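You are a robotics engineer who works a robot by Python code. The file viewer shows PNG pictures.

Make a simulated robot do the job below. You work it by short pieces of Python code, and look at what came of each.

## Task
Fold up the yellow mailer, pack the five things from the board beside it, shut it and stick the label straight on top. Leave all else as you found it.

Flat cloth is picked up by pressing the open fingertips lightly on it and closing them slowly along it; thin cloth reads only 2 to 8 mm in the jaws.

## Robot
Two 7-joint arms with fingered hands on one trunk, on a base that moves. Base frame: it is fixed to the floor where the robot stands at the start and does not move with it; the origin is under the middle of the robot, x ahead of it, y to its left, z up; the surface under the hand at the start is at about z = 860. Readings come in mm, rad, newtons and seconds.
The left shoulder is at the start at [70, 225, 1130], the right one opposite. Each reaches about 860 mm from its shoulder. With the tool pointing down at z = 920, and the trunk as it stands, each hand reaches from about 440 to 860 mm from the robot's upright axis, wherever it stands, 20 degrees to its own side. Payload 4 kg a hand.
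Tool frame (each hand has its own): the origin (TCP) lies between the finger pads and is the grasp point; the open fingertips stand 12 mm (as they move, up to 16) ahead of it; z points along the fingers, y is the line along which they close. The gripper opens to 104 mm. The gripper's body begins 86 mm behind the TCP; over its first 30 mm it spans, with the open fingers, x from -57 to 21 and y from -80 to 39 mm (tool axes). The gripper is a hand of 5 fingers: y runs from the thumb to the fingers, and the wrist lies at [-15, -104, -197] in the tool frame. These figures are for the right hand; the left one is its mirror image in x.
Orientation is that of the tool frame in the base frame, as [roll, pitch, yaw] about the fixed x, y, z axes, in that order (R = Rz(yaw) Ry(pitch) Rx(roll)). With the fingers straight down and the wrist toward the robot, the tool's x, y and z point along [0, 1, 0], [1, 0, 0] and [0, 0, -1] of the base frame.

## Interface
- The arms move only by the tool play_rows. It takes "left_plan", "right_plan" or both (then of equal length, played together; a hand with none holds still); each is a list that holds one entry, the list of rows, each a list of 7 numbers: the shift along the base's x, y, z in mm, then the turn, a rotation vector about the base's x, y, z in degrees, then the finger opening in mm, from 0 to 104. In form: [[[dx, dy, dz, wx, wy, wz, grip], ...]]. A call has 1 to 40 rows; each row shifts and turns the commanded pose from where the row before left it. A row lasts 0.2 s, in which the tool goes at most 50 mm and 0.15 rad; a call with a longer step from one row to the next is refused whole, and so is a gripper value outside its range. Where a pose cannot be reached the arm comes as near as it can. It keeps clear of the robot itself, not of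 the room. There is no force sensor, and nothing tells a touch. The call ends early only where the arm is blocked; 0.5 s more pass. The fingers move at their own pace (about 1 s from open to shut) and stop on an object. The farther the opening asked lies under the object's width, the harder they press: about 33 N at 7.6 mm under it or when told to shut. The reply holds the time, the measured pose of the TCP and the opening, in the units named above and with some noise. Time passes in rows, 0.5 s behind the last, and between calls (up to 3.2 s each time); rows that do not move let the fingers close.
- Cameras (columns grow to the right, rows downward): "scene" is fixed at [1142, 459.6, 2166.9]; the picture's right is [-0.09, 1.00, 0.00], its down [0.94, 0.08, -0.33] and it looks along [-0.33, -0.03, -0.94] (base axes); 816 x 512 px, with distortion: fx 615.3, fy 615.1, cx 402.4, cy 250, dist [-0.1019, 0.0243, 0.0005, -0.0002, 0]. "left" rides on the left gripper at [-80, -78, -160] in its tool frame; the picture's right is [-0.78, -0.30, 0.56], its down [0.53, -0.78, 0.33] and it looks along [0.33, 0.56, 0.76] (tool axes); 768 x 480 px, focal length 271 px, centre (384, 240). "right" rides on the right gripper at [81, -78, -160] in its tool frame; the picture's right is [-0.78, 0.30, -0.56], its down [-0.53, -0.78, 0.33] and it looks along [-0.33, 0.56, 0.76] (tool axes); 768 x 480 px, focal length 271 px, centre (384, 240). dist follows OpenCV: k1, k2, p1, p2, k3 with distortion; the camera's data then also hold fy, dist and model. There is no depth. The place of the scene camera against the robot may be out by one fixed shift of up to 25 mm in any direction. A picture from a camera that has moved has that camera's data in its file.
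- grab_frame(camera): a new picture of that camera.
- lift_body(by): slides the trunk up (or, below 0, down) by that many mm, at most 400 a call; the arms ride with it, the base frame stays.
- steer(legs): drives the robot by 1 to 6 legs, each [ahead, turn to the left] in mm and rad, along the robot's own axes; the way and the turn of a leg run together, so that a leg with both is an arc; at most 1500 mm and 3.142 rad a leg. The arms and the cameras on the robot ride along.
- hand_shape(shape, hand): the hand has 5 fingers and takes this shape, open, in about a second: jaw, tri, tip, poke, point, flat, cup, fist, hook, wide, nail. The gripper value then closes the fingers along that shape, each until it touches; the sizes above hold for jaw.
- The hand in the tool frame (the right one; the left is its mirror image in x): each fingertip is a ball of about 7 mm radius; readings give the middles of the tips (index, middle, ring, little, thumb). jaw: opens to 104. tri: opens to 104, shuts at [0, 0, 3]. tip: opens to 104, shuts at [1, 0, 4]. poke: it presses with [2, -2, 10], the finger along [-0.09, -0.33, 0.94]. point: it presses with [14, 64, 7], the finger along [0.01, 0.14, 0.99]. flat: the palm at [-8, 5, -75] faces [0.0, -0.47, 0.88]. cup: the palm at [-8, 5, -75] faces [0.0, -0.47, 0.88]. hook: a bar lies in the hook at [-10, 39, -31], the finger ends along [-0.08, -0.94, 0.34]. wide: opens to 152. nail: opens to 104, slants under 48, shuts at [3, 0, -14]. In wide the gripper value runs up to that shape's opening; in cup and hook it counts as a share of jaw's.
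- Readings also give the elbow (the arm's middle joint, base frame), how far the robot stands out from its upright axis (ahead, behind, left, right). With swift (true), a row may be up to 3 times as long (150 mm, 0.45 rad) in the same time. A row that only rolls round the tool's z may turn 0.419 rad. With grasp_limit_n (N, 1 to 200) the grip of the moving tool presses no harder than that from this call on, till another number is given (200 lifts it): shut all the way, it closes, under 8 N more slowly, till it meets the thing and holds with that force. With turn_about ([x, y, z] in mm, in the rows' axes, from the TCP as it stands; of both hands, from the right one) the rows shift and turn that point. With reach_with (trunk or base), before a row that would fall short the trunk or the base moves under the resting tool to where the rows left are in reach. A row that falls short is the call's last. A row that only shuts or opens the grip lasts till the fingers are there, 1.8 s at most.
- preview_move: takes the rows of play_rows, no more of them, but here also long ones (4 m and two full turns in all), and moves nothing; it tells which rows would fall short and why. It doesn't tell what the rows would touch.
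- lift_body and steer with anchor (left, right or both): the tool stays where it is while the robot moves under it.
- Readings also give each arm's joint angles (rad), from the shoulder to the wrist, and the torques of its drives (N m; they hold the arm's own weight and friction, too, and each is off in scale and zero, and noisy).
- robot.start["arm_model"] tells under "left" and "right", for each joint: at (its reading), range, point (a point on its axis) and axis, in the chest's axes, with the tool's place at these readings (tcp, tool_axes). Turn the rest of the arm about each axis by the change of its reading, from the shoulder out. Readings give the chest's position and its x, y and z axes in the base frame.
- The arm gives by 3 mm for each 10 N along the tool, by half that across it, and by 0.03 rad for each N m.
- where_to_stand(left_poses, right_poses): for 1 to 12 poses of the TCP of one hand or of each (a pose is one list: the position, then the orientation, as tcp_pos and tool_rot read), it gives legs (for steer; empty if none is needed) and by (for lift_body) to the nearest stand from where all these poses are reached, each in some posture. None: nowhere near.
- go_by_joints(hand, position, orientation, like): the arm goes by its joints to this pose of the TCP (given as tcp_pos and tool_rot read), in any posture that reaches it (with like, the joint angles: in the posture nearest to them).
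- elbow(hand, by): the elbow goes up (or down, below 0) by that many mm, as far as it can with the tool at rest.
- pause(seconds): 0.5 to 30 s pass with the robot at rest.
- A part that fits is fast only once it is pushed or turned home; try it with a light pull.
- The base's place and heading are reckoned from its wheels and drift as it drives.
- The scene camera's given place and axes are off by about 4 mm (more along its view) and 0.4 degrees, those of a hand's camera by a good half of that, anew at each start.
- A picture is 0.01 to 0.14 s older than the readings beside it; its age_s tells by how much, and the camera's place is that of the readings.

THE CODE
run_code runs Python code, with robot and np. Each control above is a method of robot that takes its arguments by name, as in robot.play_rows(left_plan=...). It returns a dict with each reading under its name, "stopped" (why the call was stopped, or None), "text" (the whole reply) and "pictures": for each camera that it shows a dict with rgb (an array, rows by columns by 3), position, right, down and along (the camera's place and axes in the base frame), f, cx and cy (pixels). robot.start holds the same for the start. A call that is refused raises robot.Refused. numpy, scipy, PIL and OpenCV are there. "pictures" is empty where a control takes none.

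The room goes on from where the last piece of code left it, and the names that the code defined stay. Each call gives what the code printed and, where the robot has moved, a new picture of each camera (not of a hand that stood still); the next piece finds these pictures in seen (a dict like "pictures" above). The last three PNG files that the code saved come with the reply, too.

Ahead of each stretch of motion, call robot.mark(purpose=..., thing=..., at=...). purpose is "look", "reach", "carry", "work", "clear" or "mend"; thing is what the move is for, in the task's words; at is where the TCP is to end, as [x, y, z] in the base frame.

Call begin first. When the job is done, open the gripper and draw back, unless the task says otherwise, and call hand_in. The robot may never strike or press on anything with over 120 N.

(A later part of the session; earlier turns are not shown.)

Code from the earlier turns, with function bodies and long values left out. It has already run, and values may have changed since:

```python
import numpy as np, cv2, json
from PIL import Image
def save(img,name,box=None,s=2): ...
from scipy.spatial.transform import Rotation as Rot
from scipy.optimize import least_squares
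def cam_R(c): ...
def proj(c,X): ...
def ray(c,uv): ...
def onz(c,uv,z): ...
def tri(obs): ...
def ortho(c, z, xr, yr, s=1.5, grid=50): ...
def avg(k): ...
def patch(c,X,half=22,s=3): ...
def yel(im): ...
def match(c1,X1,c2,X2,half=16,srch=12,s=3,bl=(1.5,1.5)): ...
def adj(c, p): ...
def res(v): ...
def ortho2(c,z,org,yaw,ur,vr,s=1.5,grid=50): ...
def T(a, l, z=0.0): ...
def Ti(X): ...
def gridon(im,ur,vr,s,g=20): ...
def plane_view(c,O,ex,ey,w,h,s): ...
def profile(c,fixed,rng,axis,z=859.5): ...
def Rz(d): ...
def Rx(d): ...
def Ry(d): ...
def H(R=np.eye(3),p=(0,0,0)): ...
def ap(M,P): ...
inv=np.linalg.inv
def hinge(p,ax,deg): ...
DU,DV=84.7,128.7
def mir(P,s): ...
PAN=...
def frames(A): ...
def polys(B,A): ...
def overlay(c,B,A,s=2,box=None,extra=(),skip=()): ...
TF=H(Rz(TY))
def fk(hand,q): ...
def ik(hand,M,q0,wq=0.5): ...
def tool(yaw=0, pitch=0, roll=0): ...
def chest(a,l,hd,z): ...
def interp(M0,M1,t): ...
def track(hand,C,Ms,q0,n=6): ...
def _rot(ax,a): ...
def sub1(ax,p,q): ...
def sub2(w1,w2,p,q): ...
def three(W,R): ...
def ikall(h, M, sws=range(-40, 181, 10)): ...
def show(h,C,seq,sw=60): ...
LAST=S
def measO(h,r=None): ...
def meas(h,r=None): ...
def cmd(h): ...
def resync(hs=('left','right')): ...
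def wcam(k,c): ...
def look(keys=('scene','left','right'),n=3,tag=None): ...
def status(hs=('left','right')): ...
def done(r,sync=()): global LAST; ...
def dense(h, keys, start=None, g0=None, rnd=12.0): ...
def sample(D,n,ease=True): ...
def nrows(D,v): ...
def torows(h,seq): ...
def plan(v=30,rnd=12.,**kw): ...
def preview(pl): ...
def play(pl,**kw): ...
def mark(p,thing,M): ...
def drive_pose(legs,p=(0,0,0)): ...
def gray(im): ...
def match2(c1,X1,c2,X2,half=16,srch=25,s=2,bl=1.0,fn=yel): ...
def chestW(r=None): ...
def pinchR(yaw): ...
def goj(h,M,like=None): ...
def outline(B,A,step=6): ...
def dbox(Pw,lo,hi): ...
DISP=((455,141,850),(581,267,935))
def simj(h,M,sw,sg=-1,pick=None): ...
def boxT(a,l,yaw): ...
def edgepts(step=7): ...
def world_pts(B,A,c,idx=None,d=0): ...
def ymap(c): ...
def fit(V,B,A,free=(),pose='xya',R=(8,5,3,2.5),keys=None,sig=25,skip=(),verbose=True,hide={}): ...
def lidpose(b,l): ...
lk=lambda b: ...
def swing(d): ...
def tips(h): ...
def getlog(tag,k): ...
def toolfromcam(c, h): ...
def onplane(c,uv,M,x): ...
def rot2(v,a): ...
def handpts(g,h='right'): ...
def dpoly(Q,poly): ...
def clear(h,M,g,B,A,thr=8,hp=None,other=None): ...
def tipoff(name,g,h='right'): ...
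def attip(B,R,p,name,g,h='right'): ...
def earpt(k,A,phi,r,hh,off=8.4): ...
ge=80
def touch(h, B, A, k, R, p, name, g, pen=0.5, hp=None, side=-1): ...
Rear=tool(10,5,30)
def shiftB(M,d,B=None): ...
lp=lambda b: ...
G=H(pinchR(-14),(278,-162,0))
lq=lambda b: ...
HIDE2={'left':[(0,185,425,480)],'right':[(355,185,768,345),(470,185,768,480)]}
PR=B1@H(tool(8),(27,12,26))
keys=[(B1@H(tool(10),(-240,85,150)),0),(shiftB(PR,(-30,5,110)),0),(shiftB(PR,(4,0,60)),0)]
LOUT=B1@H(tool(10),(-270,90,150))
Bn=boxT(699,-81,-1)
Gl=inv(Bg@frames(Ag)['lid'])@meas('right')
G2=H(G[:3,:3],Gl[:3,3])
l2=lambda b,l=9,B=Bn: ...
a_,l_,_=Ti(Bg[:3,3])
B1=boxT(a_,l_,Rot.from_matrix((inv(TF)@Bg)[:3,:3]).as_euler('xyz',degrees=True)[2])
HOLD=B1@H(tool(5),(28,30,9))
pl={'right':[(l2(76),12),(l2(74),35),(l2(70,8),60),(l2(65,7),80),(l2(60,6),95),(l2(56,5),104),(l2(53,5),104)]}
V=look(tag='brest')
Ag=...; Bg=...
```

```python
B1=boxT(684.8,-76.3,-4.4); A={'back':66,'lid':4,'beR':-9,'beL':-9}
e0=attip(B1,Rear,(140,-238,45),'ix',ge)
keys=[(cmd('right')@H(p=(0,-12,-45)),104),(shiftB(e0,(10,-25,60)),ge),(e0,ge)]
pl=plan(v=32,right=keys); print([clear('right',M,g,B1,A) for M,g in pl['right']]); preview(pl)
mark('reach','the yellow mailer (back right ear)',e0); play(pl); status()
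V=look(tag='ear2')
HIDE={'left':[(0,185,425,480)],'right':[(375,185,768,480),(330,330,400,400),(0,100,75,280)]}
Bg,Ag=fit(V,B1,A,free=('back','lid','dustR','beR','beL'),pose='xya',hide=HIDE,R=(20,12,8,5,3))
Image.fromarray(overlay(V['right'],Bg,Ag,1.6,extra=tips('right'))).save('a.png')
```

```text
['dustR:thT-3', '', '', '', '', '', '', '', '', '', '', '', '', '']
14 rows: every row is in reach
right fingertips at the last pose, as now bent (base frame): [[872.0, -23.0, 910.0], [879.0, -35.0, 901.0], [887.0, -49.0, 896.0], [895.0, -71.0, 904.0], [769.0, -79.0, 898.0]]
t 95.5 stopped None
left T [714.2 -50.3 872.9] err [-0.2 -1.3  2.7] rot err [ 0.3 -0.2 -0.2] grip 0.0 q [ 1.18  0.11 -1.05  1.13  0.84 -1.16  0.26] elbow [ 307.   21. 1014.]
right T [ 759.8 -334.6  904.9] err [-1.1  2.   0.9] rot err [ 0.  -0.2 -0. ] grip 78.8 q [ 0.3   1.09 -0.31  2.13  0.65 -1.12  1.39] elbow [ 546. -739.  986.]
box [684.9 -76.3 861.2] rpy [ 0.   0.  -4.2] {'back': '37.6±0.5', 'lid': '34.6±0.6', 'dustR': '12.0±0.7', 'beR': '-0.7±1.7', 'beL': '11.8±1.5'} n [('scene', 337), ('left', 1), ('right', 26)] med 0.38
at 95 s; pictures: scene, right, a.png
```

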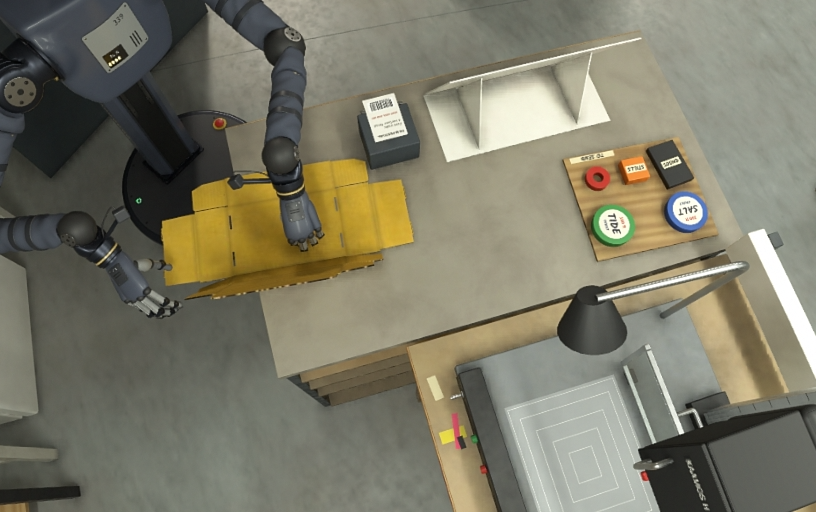

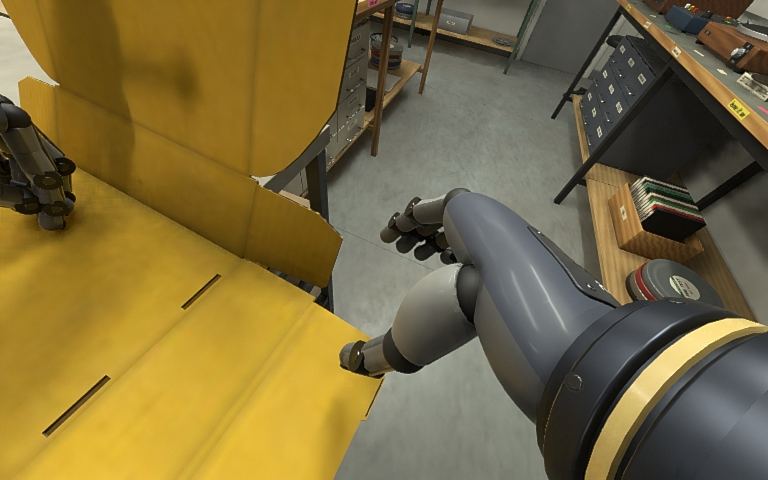

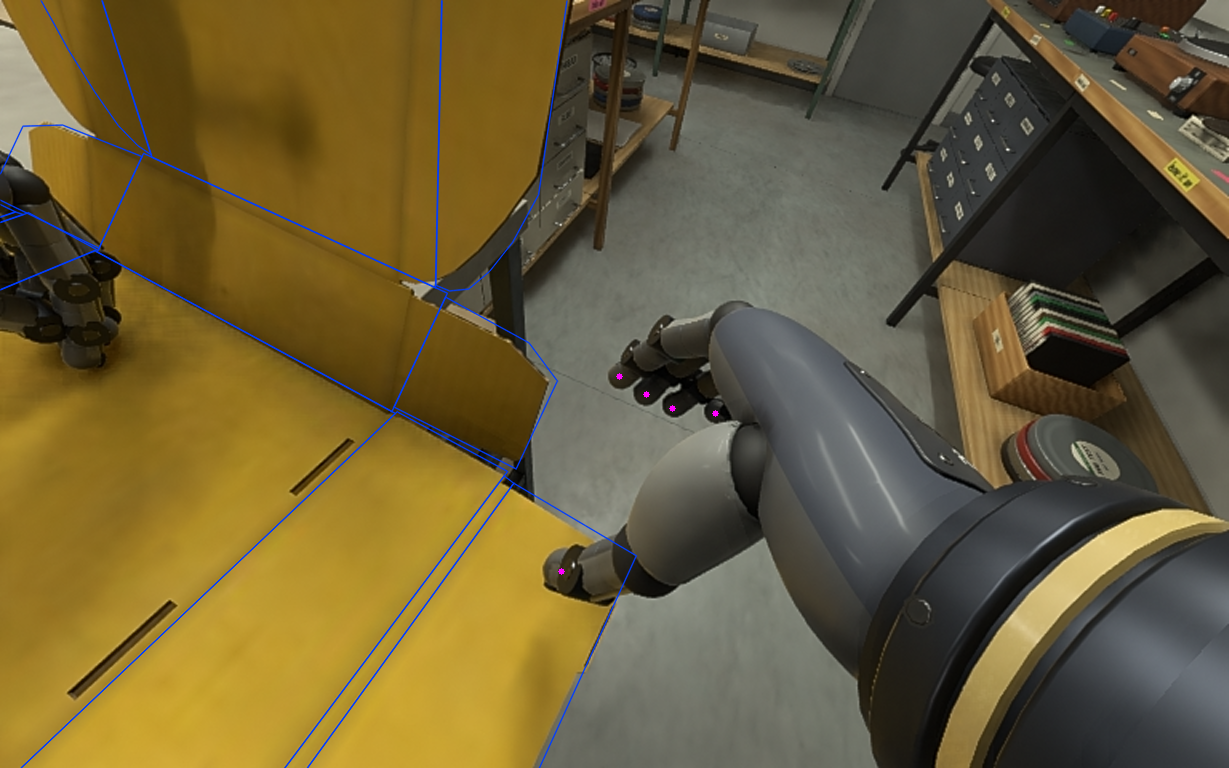

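```python
def fitpts(V,B,A,pts,free,pose=''):
    act=[i for i,ch in enumerate('xyzrpa') if ch in pose]
    def model(z):
        x=np.zeros(6); x[act]=z[:len(act)]; Am=dict(A)
        for i,k in enumerate(free): Am[k]=A.get(k,0)+z[len(act)+i]
        return B@H(Rz(x[5])@Ry(x[4])@Rx(x[3]),x[:3]),Am
    def f(z):
        Bm,Am=model(z); F=frames(Am)
        return np.concatenate([proj(V[c],ap(Bm@F[k],[p[0],p[1],0]))-np.array(uv) for c,k,p,uv in pts]+[z/60])
    so=least_squares(f,np.zeros(len(act)+len(free))); Bm,Am=model(so.x)
    print('box',Ti(Bm[:3,3]).round(1),'rpy',Rot.from_matrix((inv(TF)@Bm)[:3,:3]).as_euler('xyz',degrees=True).round(1),{k:round(float(Am[k]),1) for k in free},'res',so.fun[:2*len(pts)].round(1))
    return Bm,Am
B1=boxT(684.9,-76.3,-4.2)
Bg,Ag=fitpts(V,B1,A,[('right','back',(158.4,-126.2),(257,181)),('right','lid',(158.4,118),(58,86)),('right','beR',(140.5,-206.5),(342.5,237)),('right','beR',(89,-206.5),(326,288)),('right','beL',(140.5,206.5),(18.5,80))],('back','beR','beL'))
Bg,Ag=fit(V,B1,{**Ag,'lid':4,'dustR':2},free=('back','lid','dustR','beR','beL'),pose='xya',hide=HIDE,R=(3,3),sig=6)
Image.fromarray(overlay(V['right'],Bg,Ag,2,(0,0,500,400))).save('a.png')
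```

```text
box [684.9 -76.3 861.2] rpy [ 0.   0.  -4.2] {'back': 59.4, 'beR': -6.7, 'beL': -6.5} res [ 0.4 -2.3 -0.4 -0.2 -0.5 -0.7 -0.   0.1 -0.2  1.1]
box [684.2 -76.4 861.2] rpy [ 0.   0.  -4.5] {'back': '57.2±0.5', 'lid': '9.1±0.6', 'dustR': '2.2±0.7', 'beR': '-6.9±1.0', 'beL': '-5.4±0.4'} n [('scene', 228), ('left', 22), ('right', 72)] med 0.48
at 95 s; pictures: a.png
```

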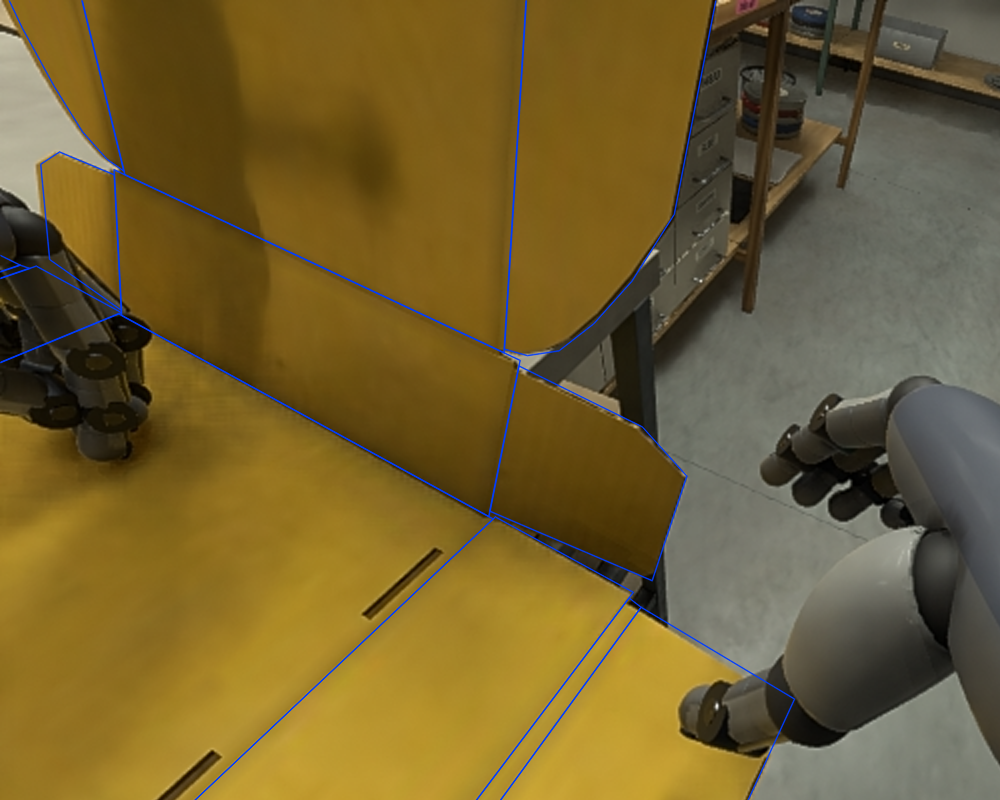

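```python
B1=boxT(684.6,-76.3,-4.4); A={'back':58.5,'lid':7,'dustR':2,'beR':-7,'beL':-6}
Bn=boxT(697,-86,-1)
Hl=Bn@inv(B1)@cmd('left')
mark('carry','the yellow mailer',Hl)
e0=attip(Bn,Rear,(150,-236,30),'ix',ge)
play(plan(v=6,rnd=0,left=[(Hl,0)],right=[(e0,ge)])); status()
V=look(tag='drag')
B1,Ag=fit(V,Bn,A,free=('back',),pose='xya',hide=HIDE,R=(8,5,3,3),sig=10,skip=('lid','tuck','dustL','dustR','beL'))
Image.fromarray(overlay(V['right'],B1,Ag,2,(0,0,500,480))).save('a.png')
```

```text
t 97.6 stopped None
left T [726.5 -55.6 872.7] err [0.4 1.7 2.5] rot err [ 0.1 -0.3 -0. ] grip 0.0 q [ 1.19  0.06 -1.06  1.08  0.79 -1.16  0.33] elbow [ 320.    7. 1014.]
right T [ 797.2 -339.5  889.6] err [-0.6  0.2  0.6] rot err [ 0.2 -0.1 -0.2] grip 78.8 q [ 0.34  1.08 -0.34  1.97  0.76 -0.99  1.22] elbow [ 548. -736.  983.]
box [684.6 -76.8 861.2] rpy [ 0.   0.  -4.5] {'back': '58.8±0.8'} n [('scene', 150), ('left', 10), ('right', 24)] med 0.41
at 98 s; pictures: scene, right, left, a.png
```

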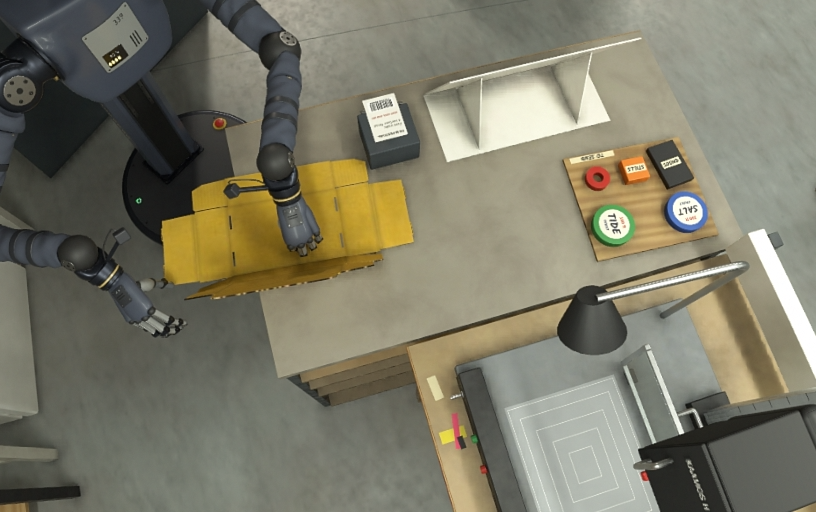

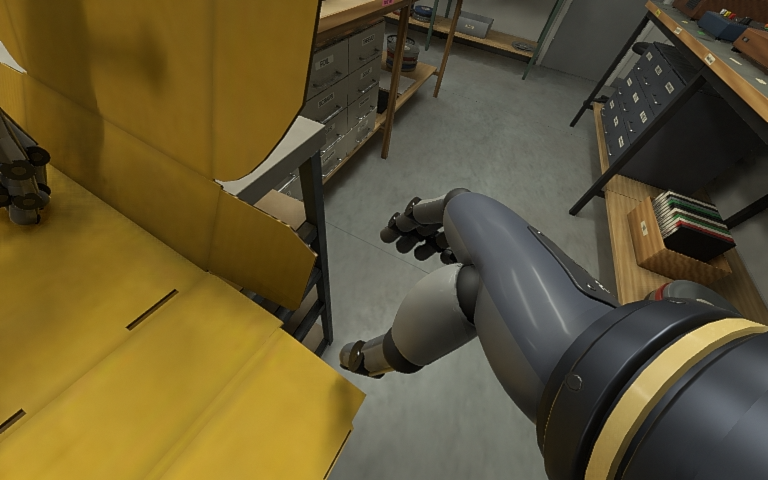

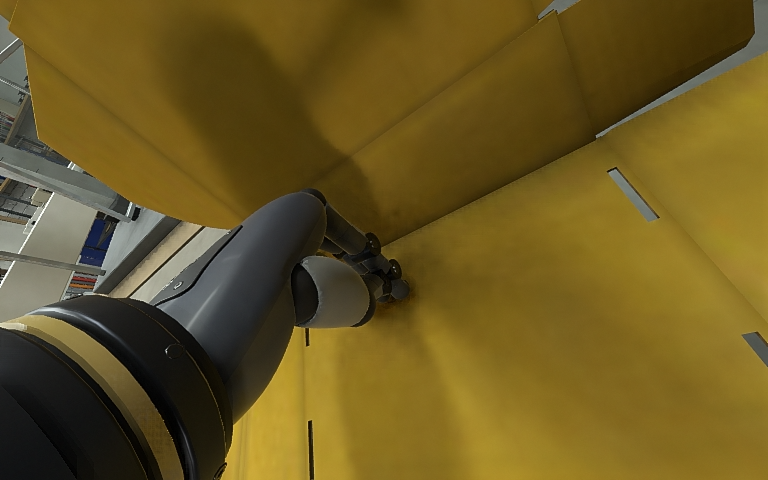

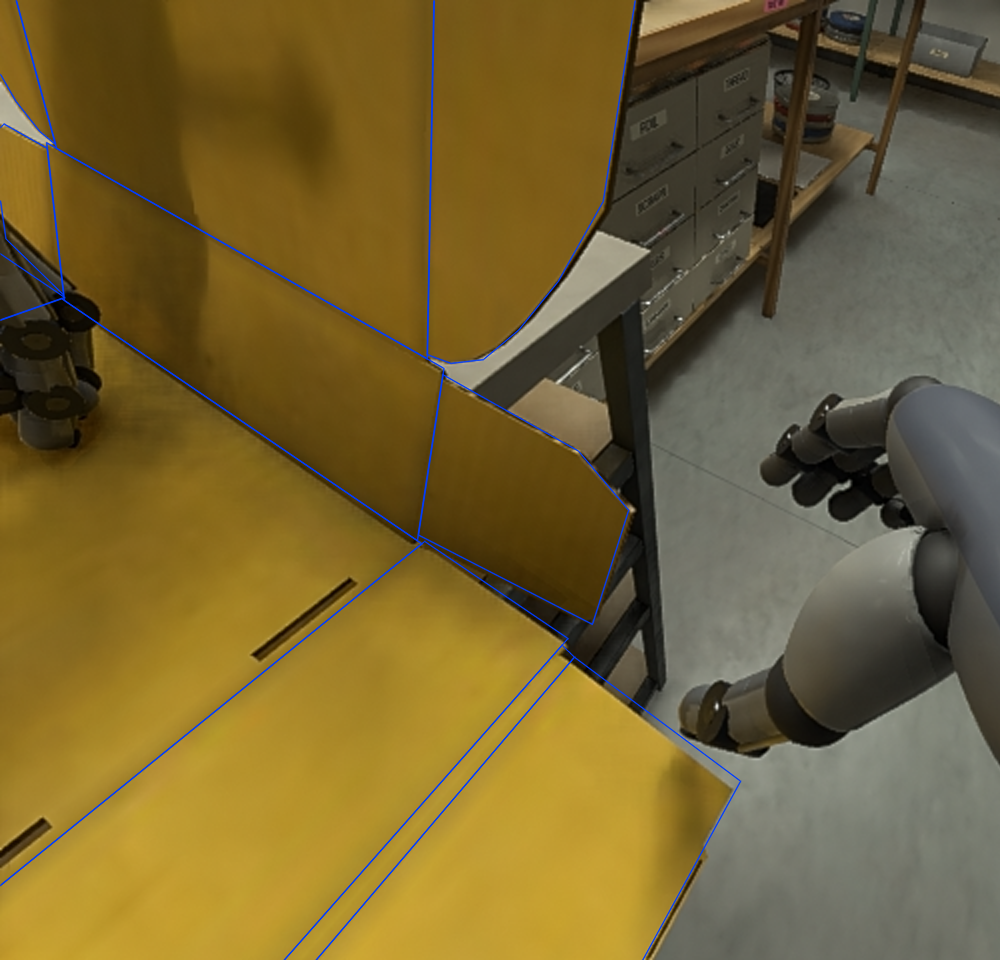

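```python
B1=boxT(684.6,-76.5,-4.5)
def earA(A,k,phi,w0):
    wk='back' if k[0]=='b' else 'front'
    return {**A,k:phi,wk:w0+0.13*max(phi,0)*0.55*np.cos(np.radians(phi))}
for (yw,pt,rl,g) in [(10,0,45,50),(15,-10,45,45),(25,-10,50,40),(10,-10,35,45)]:
    print(yw,pt,rl,g); s=''
    for phi in(-7,20,45,70,95,120,145):
        r=62-14*np.clip(phi/90,0,1); Aa=earA(A,'beR',phi,58.5); M=touch('right',B1,Aa,'beR',tool(yw,pt,rl),(DU+44,-126.2-r),'ix',g)
        tp=ap(inv(B1@frames(Aa)['beR'])@M,tipoff('ix',g))
        print('  ',phi,tp[2].round(),clear('right',M,g,B1,Aa,other=('left',cmd('left'),0)))
```

```text
10 0 45 50
   -7 -72.0 beR:thM-0
   20 -9.0 beR:ixM-0
   45 -8.0 beR:ixT-0
   70 -8.0 beR:ixT-0
   95 -8.0 beR:ixT-0
   120 -8.0 beR:ixT-0
   145 -9.0 beR:miT-0
15 -10 45 45
   -7 -66.0 beR:thT-0
   20 -8.0 beR:ixT-0
   45 -8.0 beR:ixT-0
   70 -8.0 beR:ixT-0
   95 -8.0 beR:ixT-0
   120 -8.0 beR:ixT-0
   145 -8.0 beR:miT-0
25 -10 50 40
   -7 -54.0 beR:thT-0
   20 -8.0 beR:ixT-0
   45 -8.0 beR:ixT-0
   70 -8.0 beR:ixT-0
   95 -8.0 beR:ixT-0
   120 -8.0 beR:ixT-0
   145 -11.0 back:liT5 beR:riT-0
10 -10 35 45
   -7 -78.0 beR:thM-0
   20 -8.0 beR:ixM-0
   45 -8.0 beR:ixT-0
   70 -8.0 beR:ixT-0
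   95 -8.0 beR:ixT-0
   120 -8.0 beR:ixT-0
   145 -8.0 beR:ixT-0
at 98 s; pictures: none, as the robot has not moved
```

```python
def touch(h,B,A,k,R,p,name,g,pen=0.5,hp=None,side=-1,d0=26.):
    Pn,Rn,Nn=hp or handpts(g,h); F=frames(A)[k]; off=Pn[Nn==name+'T'][-1]
    def pose(d): return B@H(R,ap(F,[p[0],p[1],side*d]))@H(p=-off)
    def gap(d): return (dpoly(ap(inv(B@F)@pose(d),Pn),PAN[k])-Rn).min()+pen
    d=d0
    while d>-15:
        gg=gap(d)
        if gg<0.05: break
        d-=max(gg*0.9,0.05)
    return pose(d)
Rear=tool(12,-8,42); ge=45
def earpose(phi,h='right',k='beR',w0=58.5,R=None,g=None,name='ix',hh=44,r0=62,r1=48):
    s=1 if k[-1]=='L' else -1; r=r0+(r1-r0)*np.clip(phi/90,0,1)
    return touch(h,B1,earA(A,k,phi,w0),k,Rear if R is None else R,((DU+hh)*(1 if k[0]=='b' else -1),s*(126.2+r)),name,ge if g is None else g)
E0=earpose(-7); nrm=(frames(A)['beR'])[:3,2]
keys=[(shiftB(E0,-nrm*14+[0,-28,0]),ge),(shiftB(E0,-nrm*9+[0,-4,0]),ge)]+[(earpose(p),ge) for p in range(-5,101,15)]
pl=plan(v=16,rnd=4,right=keys); print([clear('right',M,g,B1,A,thr=4) for M,g in pl['right'][:8]]); preview(pl)
mark('work','the yellow mailer (back right ear)',keys[-1][0]); play(pl); status()
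V=look(tag='ear100')
Ae=earA(A,'beR',100,58.5)
Image.fromarray(overlay(V['right'],B1,Ae,2,(100,0,600,420),extra=tips('right'))).save('a.png')
Image.fromarray(overlay(V['left'],B1,Ae,2,(400,0,768,320),extra=tips('right'))).save('b.png')
```

```text
['', '', '', '', '', '', '', 'beR:ixM-4']
16 rows: every row is in reach
right fingertips at the last pose, as now bent (base frame): [[778.0, 68.0, 925.0], [782.0, 56.0, 913.0], [789.0, 43.0, 906.0], [800.0, 24.0, 906.0], [696.0, 20.0, 935.0]]
t 101.3 stopped None
left T [728.1 -57.1 872.7] err [2.4 0.9 2.5] rot err [ 0.3 -0.3 -0.1] grip 0.0 q [ 1.2   0.07 -1.08  1.08  0.81 -1.15  0.34] elbow [ 318.   10. 1019.]
right T [ 714.6 -218.9  930. ] err [-0.2  1.   0.2] rot err [ 0.1 -0.2 -0.2] grip 44.5 q [ 0.6   0.79 -0.48  2.05  0.74 -1.3   1.52] elbow [ 581. -640.  942.]
at 101 s; pictures: scene, right, a.png, b.png
```

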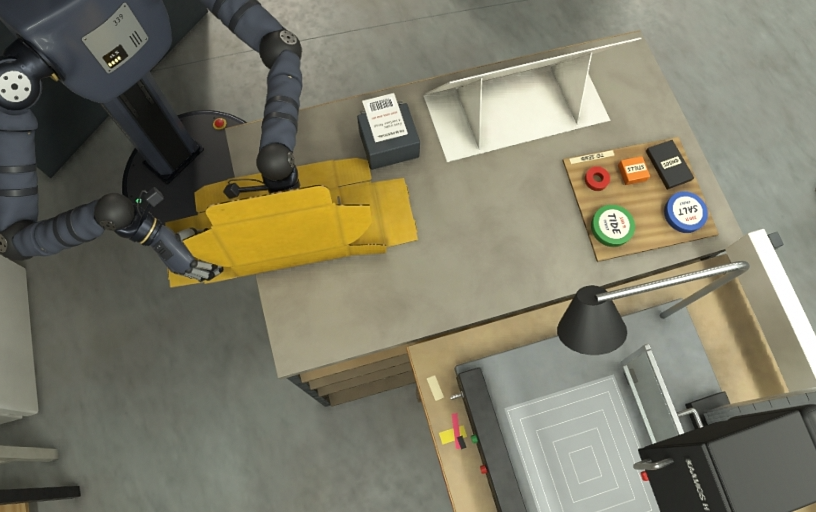

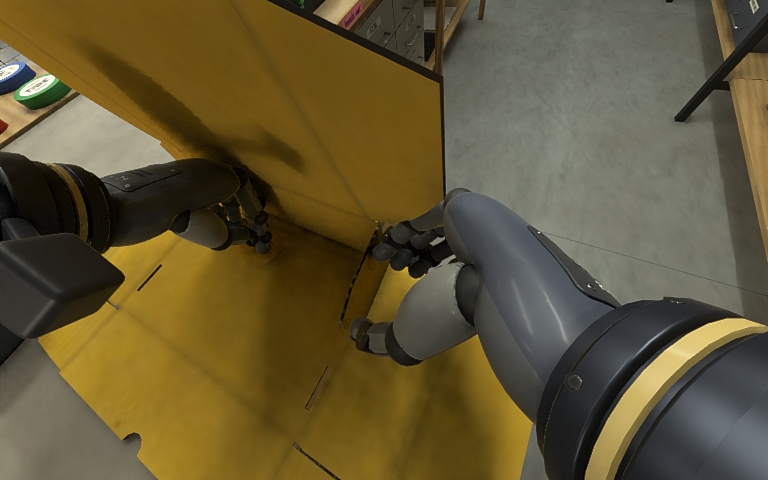

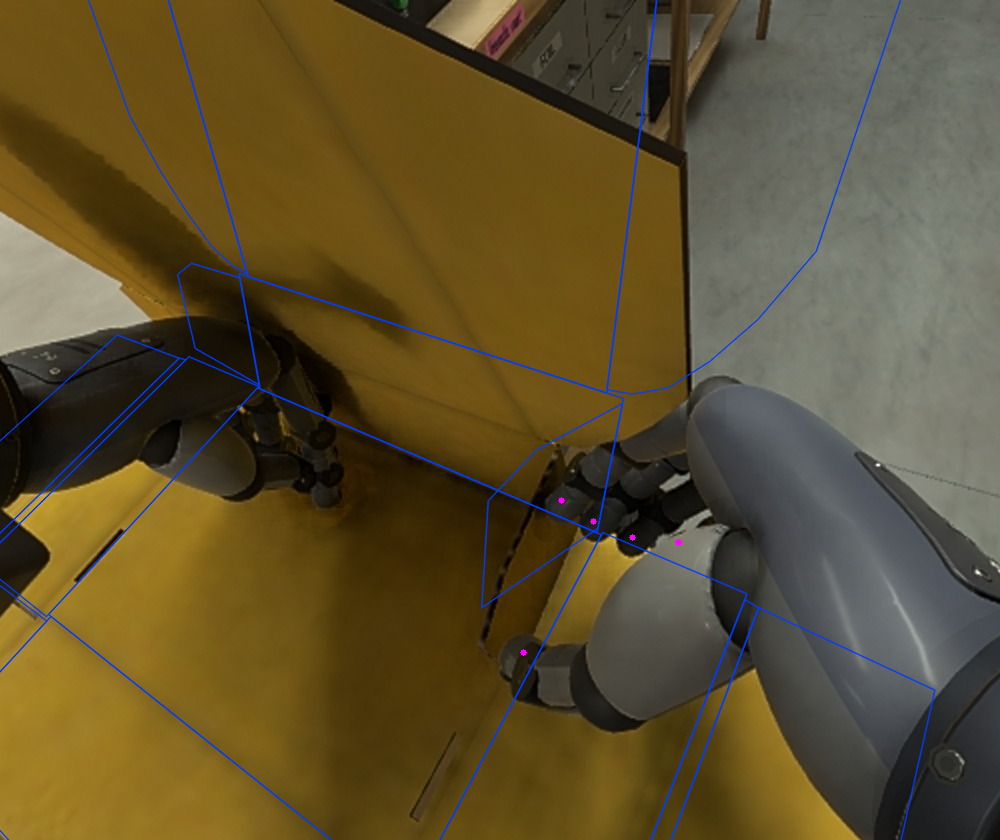

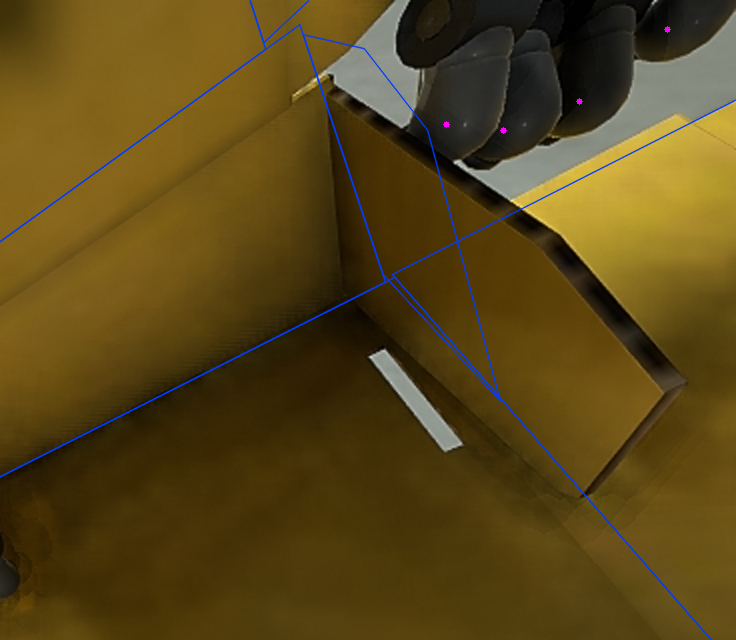

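```python
HIDE={'left':[(0,185,425,480),(590,0,768,90)],'right':[(345,185,768,480),(0,150,280,340)]}
Bg,Ag=fit(V,boxT(678,-66,-4.5),{**A,'back':93,'beR':85},free=('back','lid','beR'),pose='xya',hide=HIDE,R=(12,8,5,3),sig=10)
P2=[('left','beR',(156,-126.2),(400+331/2,84/2)),('left','beR',(152.5,-183),(400+548/2,238/2)),('left','beR',(140.5,-206.5),(400+675/2,386/2)),('left','beR',(89,-206.5),(400+584/2,496/2)),('left','base',(62.5,-122.5),(400+377/2,353/2)),('left','base',(27.5,-122.5),(400+454/2,448/2))]
Bh,Ah=fitpts(V,Bg,Ag,P2,('back','beR'),'xy')
print(ap(inv(Bg@frames(Ag)['beR']),tips('right')).round(1)); print(ap(inv(Bg),tips('left')).round(1),LAST['left_fingertips'])
print(clear('right',meas('right'),45,Bg,Ag), '|',clear('left',meas('left'),0,Bg,Ag,thr=15), dbox(outline(Bg,Ag),*DISP))
Image.fromarray(overlay(V['scene'],Bg,Ag,4,(150,120,440,310))).save('a.png')
Image.fromarray(overlay(V['left'],Bg,Ag,2,(400,0,768,320),extra=tips('right'))).save('b.png')
```

```text
box [686.2 -67.5 861.2] rpy [ 0.   0.  -3.5] {'back': '89.3±0.6', 'lid': '10.7±1.1', 'beR': '85.0±10.0'} n [('scene', 240), ('left', 3), ('right', 55)] med 0.38
box [684.9 -69.  861.2] rpy [ 0.   0.  -3.5] {'back': 87.7, 'beR': 85.4} res [-0.9  0.2  3.4  0.7 -1.3 -2.4 -1.6  2.  -0.5 -0.6  0.2  0.9]
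[[ 151.  -148.2   -9. ]
 [ 138.8 -147.5  -20.9]
 [ 131.2 -145.9  -36.4]
 [ 129.9 -141.9  -54.2]
 [ 154.  -206.   -19.8]]
[[39.3  5.6 10.5]
 [42.5 22.7  9.3]
 [35.7 39.4 14.1]
 [40.7 55.3 23.2]
 [52.4 12.9 15.2]] [[-7.1, -2.7, 1.0], [9.5, 2.5, 2.2], [26.9, -2.1, -2.5], [42.1, 4.9, -11.5], [-1.5, 11.2, -3.6]]
beR:ixT-2 dustR:ixP-5 | base:ixT-1 back:ixP8 lid:miP1 table:ixT2 0.0
at 101 s; pictures: a.png, b.png
```

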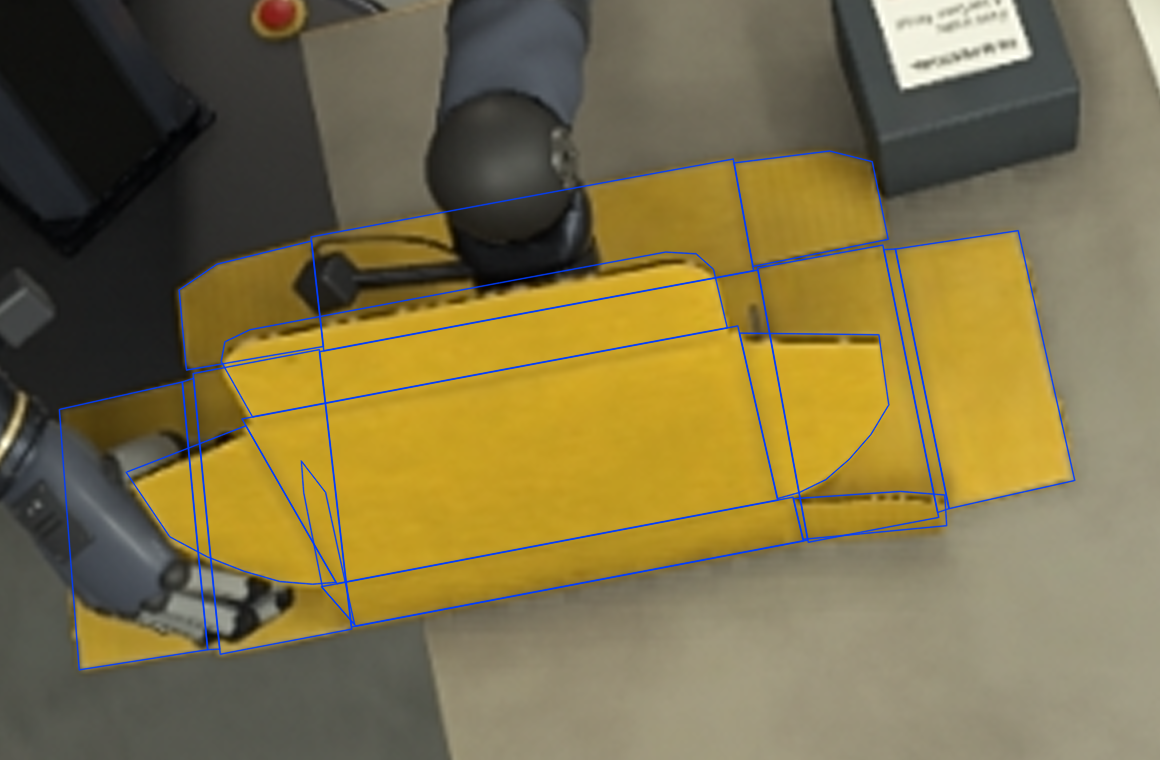

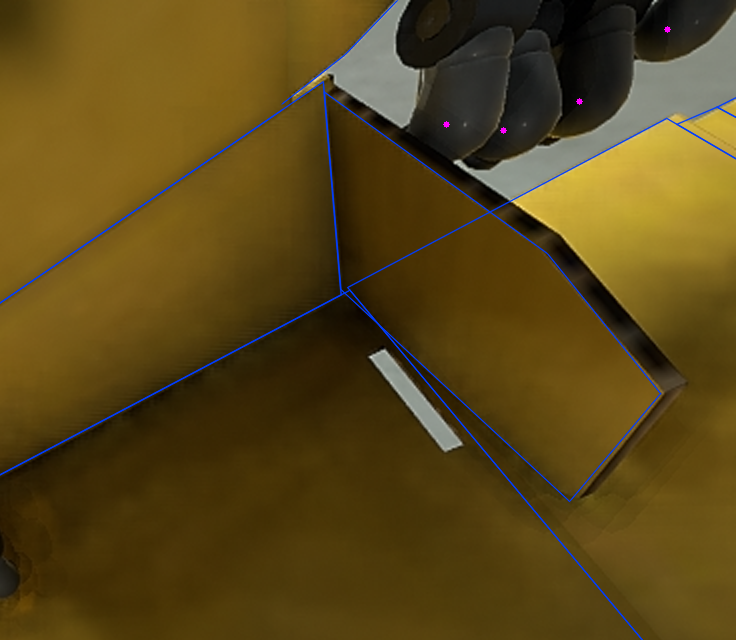

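```python
B1=boxT(685.6,-68.2,-3.5); A={'back':58.5,'lid':8,'dustR':2,'beR':85,'beL':-6}
Hl=shiftB(cmd('left'),(-8,0,0.5))
mark('work','the yellow mailer (back right ear)',cmd('right'))
play({'left':[(interp(cmd('left'),Hl,t),g) for t,g in((.3,14),(.7,30),(1,44),(1,44))]}); status(('left',)); print(LAST['left_fingertips'])
keys=[(attip(B1,Rear,(46,-135,49),'ix',ge),ge)]
for phi,th in((100,62),(112,58),(124,55),(136,52),(146,50)):
    Aa={**A,'back':th,'beR':phi}; M=touch('right',B1,Aa,'beR',Rear,(DU+20,-126.2-60),'ix',ge); keys.append((M,ge))
    print(phi,ap(inv(B1)@M,tipoff('ix',ge)).round(),clear('right',M,ge,B1,Aa,thr=10,other=('left',cmd('left'),44)))
print(clear('right',keys[0][0],ge,B1,{**A,'back':89},thr=10))
mark('work','the yellow mailer (back right ear)',keys[-1][0])
play(plan(v=10,rnd=4,right=keys[:4])); status()
V=look(tag='ear124')
Ae={**A,'back':55,'beR':124}
Image.fromarray(overlay(V['right'],B1,Ae,2,(100,0,600,420),extra=tips('right'))).save('a.png')
Image.fromarray(overlay(V['left'],B1,Ae,2,(400,0,768,320),extra=tips('right'))).save('b.png')
```

```text
t 102.6 stopped None
left T [718.7 -58.1 874.8] err [ 1.6 -1.   4.1] rot err [ 0.  -0.4  0. ] grip 36.5 q [ 1.19  0.09 -1.08  1.13  0.81 -1.17  0.36] elbow [ 314.   14. 1018.]
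[[-6.0, 26.3, 4.0], [10.9, 27.0, 3.1], [27.4, 28.8, 0.1], [41.5, 30.4, -12.4], [0.0, -26.5, 3.6]]
100 [  41. -124.   46.] beR:ixT-0
112 [  46. -111.   48.] beR:ixT-0
124 [ 52. -99.  47.] beR:ixT-0
136 [ 60. -89.  45.] beR:ixT-0
146 [ 67. -81.  41.] beR:ixT-0
beR:ixT-3
t 105.6 stopped None
left T [719.7 -58.3 874.4] err [ 2.6 -0.8  3.7] rot err [ 0.4 -0.3 -0.1] grip 44.4 q [ 1.19  0.09 -1.08  1.13  0.8  -1.17  0.36] elbow [ 315.   14. 1016.]
right T [ 702.8 -182.2  912.7] err [-1.6  1.1 -1.2] rot err [ 0.1 -0.1 -0. ] grip 45.3 q [ 0.63  0.69 -0.56  2.    0.65 -1.29  1.53] elbow [ 581. -608.  928.]
at 106 s; pictures: scene, right, left, a.png, b.png
```

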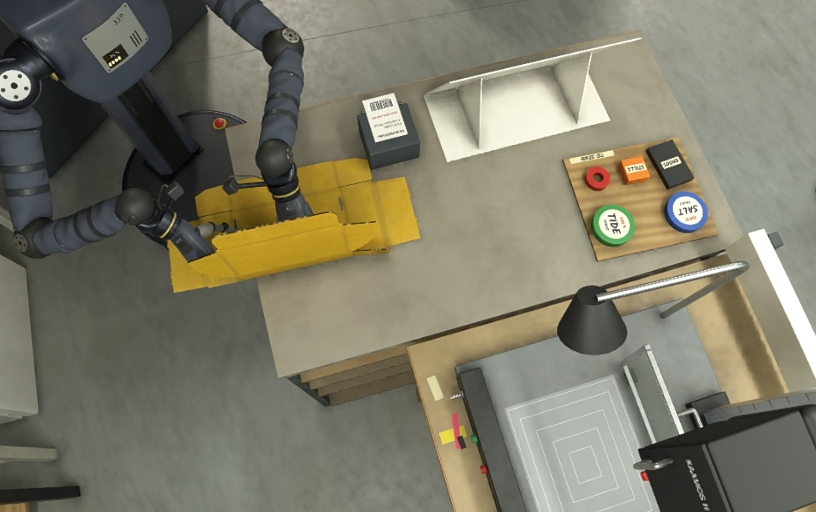

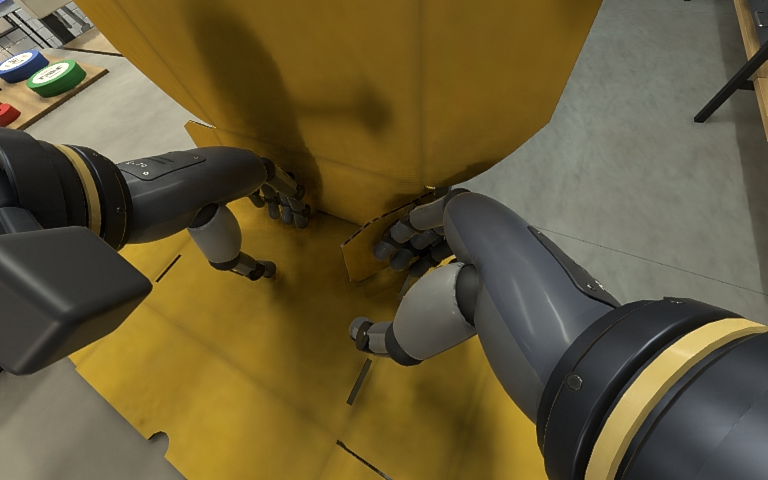

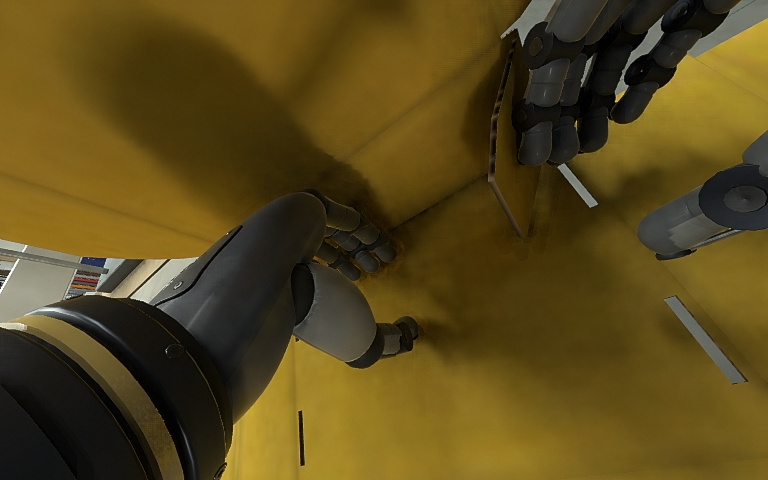

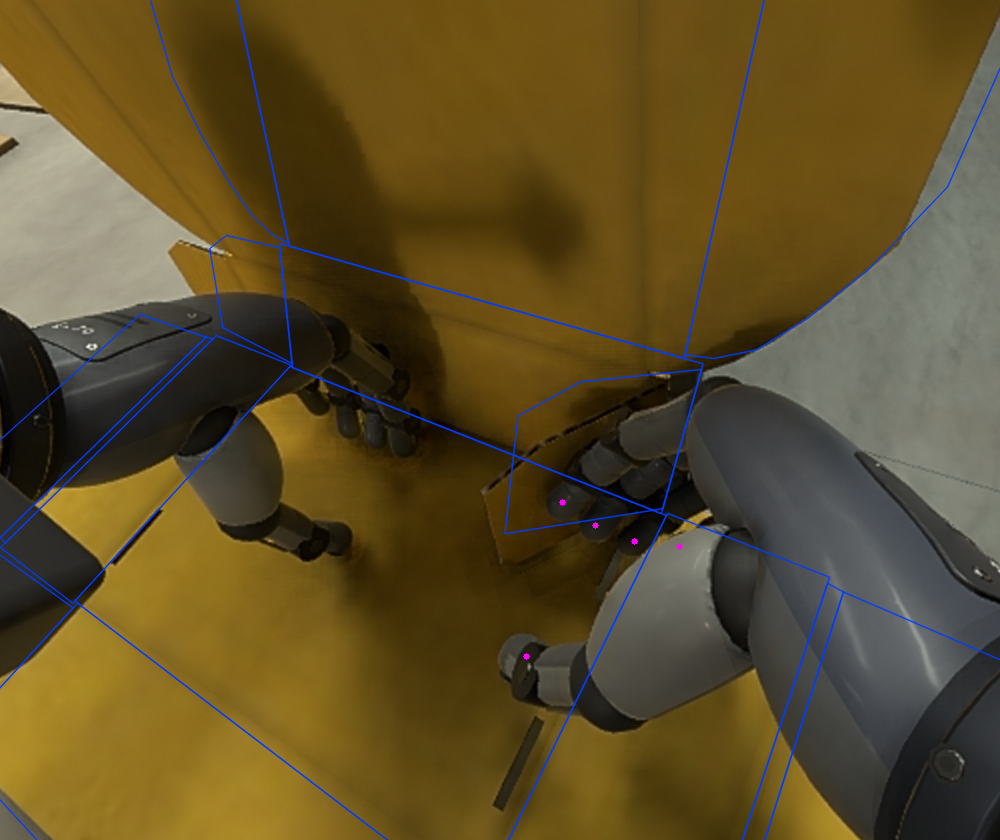

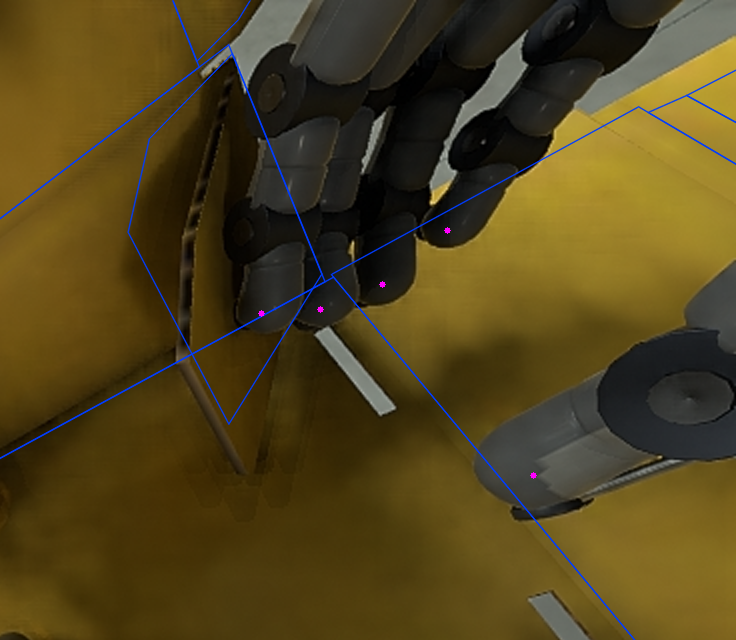

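```python
P2=[('left','beR',(156,-126.2),(400+231/2,56/2)),('left','beR',(152.5,-183),(400+190/2,238/2)),('left','beR',(140.5,-206.5),(400+182/2,358/2)),('left','beR',(89,-206.5),(400+248/2,474/2)),('left','base',(62.5,-122.5),(400+322/2,331/2)),('left','base',(27.5,-122.5),(400+388/2,412/2)),('left','base',(-27.5,-122.5),(670,298)),('left','base',(-62.5,-122.5),(739,382)),('right','beR',(140.5,-206.5),(100+484/2,490/2)),('right','beR',(89,-206.5),(100+503/2,563/2)),('right','beR',(156,-126.2),(100+672/2,380/2))]
Bh,Ah=fitpts(V,B1,{**A,'back':80,'beR':135},P2,('back','beR'),'xya')
print(ap(inv(Bh@frames(Ah)['beR']),tips('right')).round(1))
B1=Bh
ix=ap(inv(B1@frames(Ah)['beR']),tips('right'))[0]
Ae={**Ah,'back':Ah['back']-5,'beR':148}
M=touch('right',B1,Ae,'beR',Rear,(ix[0]-4,ix[1]-6),'ix',ge); print((inv(B1)@M)[:3,3]-(inv(B1)@cmd('right'))[:3,3],clear('right',M,ge,B1,Ae,thr=10,other=('left',cmd('left'),44)))
play(plan(v=5,right=[(M,ge)])); status()
V=look(tag='ear148')
Image.fromarray(overlay(V['left'],B1,Ae,2,(400,0,768,320),extra=tips('right'))).save('b.png')
```

```text
box [691.9 -65.7 861.2] rpy [ 0.   0.  -2.1] {'back': 78.8, 'beR': 122.8} res [ 0.6  0.6 -1.3 -1.1  0.3  0.8 -0.8  2.1 -2.  -3.7 -0.2 -1.3 -0.5  0.1  0.7  2.6  1.9  0.1  2.5  0.2 -0.2 -0.9]
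[[ 124.5 -181.    -7.6]
 [ 113.  -171.9  -16.9]
 [ 106.  -160.   -27.5]
 [ 105.8 -145.9  -39. ]
 [ 117.3 -220.4  -52.7]]
[14.53792902 23.69260718 -2.19213199] beR:ixT-0
t 107.7 stopped None
left T [719.3 -58.3 874.8] err [ 2.3 -1.   4.1] rot err [-0.2  0.  -0. ] grip 43.2 q [ 1.19  0.09 -1.08  1.12  0.81 -1.17  0.35] elbow [ 317.   16. 1015.]
right T [ 717.4 -160.7  911.8] err [-1.7 -0.7  0.1] rot err [-0.2 -0.1 -0.3] grip 45.0 q [ 0.69  0.63 -0.58  1.89  0.66 -1.27  1.46] elbow [ 586. -582.  929.]
at 108 s; pictures: scene, right, b.png
```

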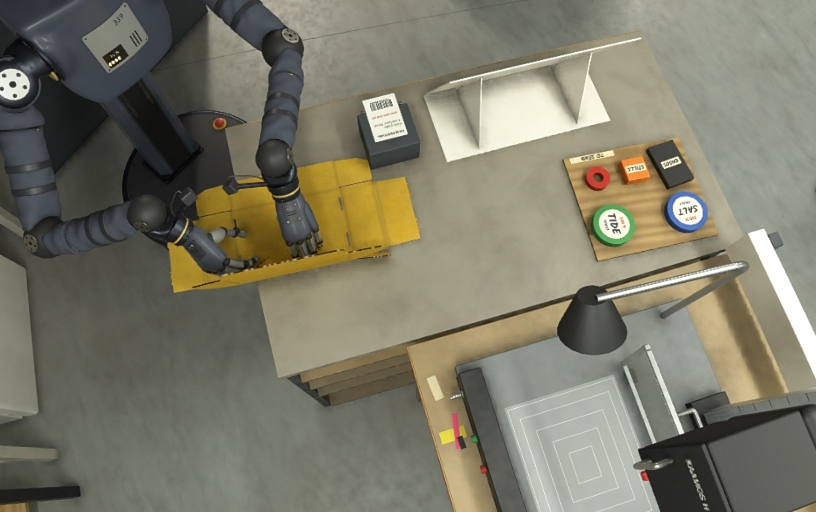

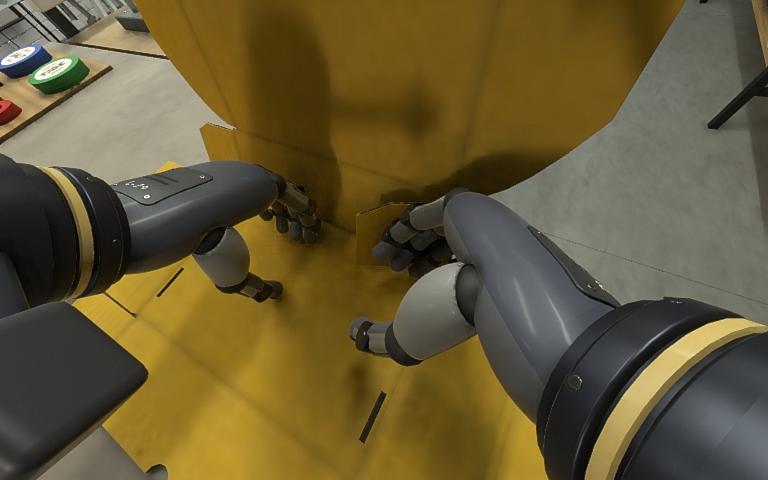

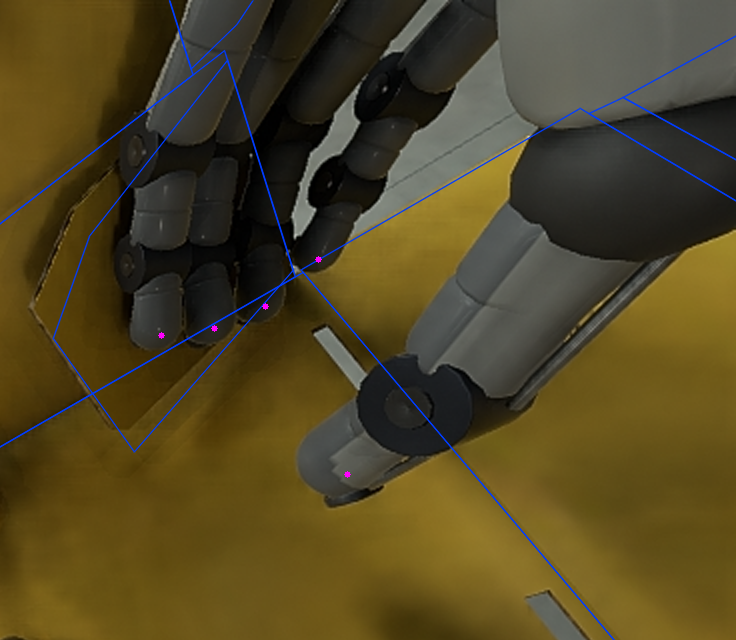

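```python
B1=boxT(691.9,-65.7,-2.1); A={'back':60,'lid':8,'dustR':2,'beR':68,'beL':-6}
gf=50
def frontpose(phi,yw=28):
    t=np.clip(phi/150,0,1); pt=np.interp(phi,[0,60,150],[45,32,32]); r=np.interp(phi,[0,20,70,150],[60,62,58,60]); v_=np.interp(phi,[0,20,60],[-118,-116,-100])
    return touch('right',B1,{**A,'front':phi},'front',tool(np.interp(phi,[0,60],[yw,15]),pt,8),(-DU-r,v_),'th',gf,d0=40)
for phi in(0,10,20,40,60,80,100,120,135,147):
    M=frontpose(phi); print(phi,ap(inv(B1)@M,tipoff('th',gf)).round(),clear('right',M,gf,B1,{**A,'front':phi},thr=12,other=('left',cmd('left'),44)))
F0=frontpose(0)
out=[(attip(B1,Rear,p,'ix',ge),ge) for p in[(45,-98,45),(32,-135,48),(10,-175,62)]]
app=[(shiftB(F0,(25,-35,70)),gf),(shiftB(F0,(-22,-14,35)),gf),(shiftB(F0,(-26,-10,0)),gf)]
pl=plan(v=28,right=out+app); print([clear('right',M,g,B1,A) for M,g in pl['right']])
r=preview(plan(right=out+app+[(frontpose(p),gf) for p in(0,20,40,60,80,100,120,147)]))
q=track('right',chestW(),[('o',out[-1][0]),('a',app[-1][0])]+[(str(p),frontpose(p)) for p in(0,60,147)],LAST['right_joint angles'])
```

```text
0 [-145. -118.  -40.] base:riT-0 front:miT-5 feR:riT1 outR:riT3 table:miT-2
10 [-149. -117.  -11.] front:thM-0 feR:thM1 table:thT4
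20 [-149. -116.    5.] front:thM-0 feR:thM2 table:thT4
40 [-139. -108.   30.] front:thT-0 feR:thM7
60 [-121. -100.   47.] front:thT-0
80 [-103. -100.   56.] front:thT-0 OTHER:ixP1
100 [ -83. -100.   59.] front:thT-0 OTHER:ixP-15
120 [ -62. -100.   56.] front:thT-0 OTHER:ixP-22
135 [ -49. -100.   48.] front:thT-0 OTHER:ixP-19
147 [ -39. -100.   40.] front:thT-0 OTHER:palm-13
['beR:riP-9', 'beR:miP-9', 'beR:ixP-9', 'beR:ixT-0', '', '', '', '', '', '', '', '', '', '', '', 'front:thT7 feR:thT-1', 'front:thT4 feR:thT5', 'front:miT7', 'front:miT-5 feR:riT-3 table:ixT0']
25 rows: every row is in reach
right fingertips at the last pose, as now bent (base frame): [[699.0, 103.0, 937.0], [709.0, 89.0, 935.0], [719.0, 76.0, 937.0], [725.0, 60.0, 947.0], [660.0, 71.0, 906.0]]
o          err   0.0 q [ 0.45  0.91 -0.4   2.23  0.79 -1.27  1.56] elbow [ 560. -689.  950.] wrist [ 610. -410. 1078.] d 318.0
a          err   0.0 q [ 0.34  0.46 -1.27  2.22 -0.94 -1.5   1.39] elbow [ 488. -587.  846.] wrist [ 363. -310.  912.] d 321.0
0          err   0.0 q [ 0.38  0.48 -1.23  2.18 -0.87 -1.45  1.41] elbow [ 500. -585.  854.] wrist [ 390. -301.  912.] d 332.0
60         err   0.0 q [ 0.57  0.21 -0.98  2.2  -0.57 -1.85  1.1 ] elbow [ 508. -478.  863.] wrist [ 415. -240. 1039.] d 327.0
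147        err   0.0 q [ 0.6   0.33 -0.83  2.08 -0.4  -1.64  1.11] elbow [ 534. -510.  877.] wrist [ 497. -243. 1032.] d 358.0
at 108 s; pictures: scene
```

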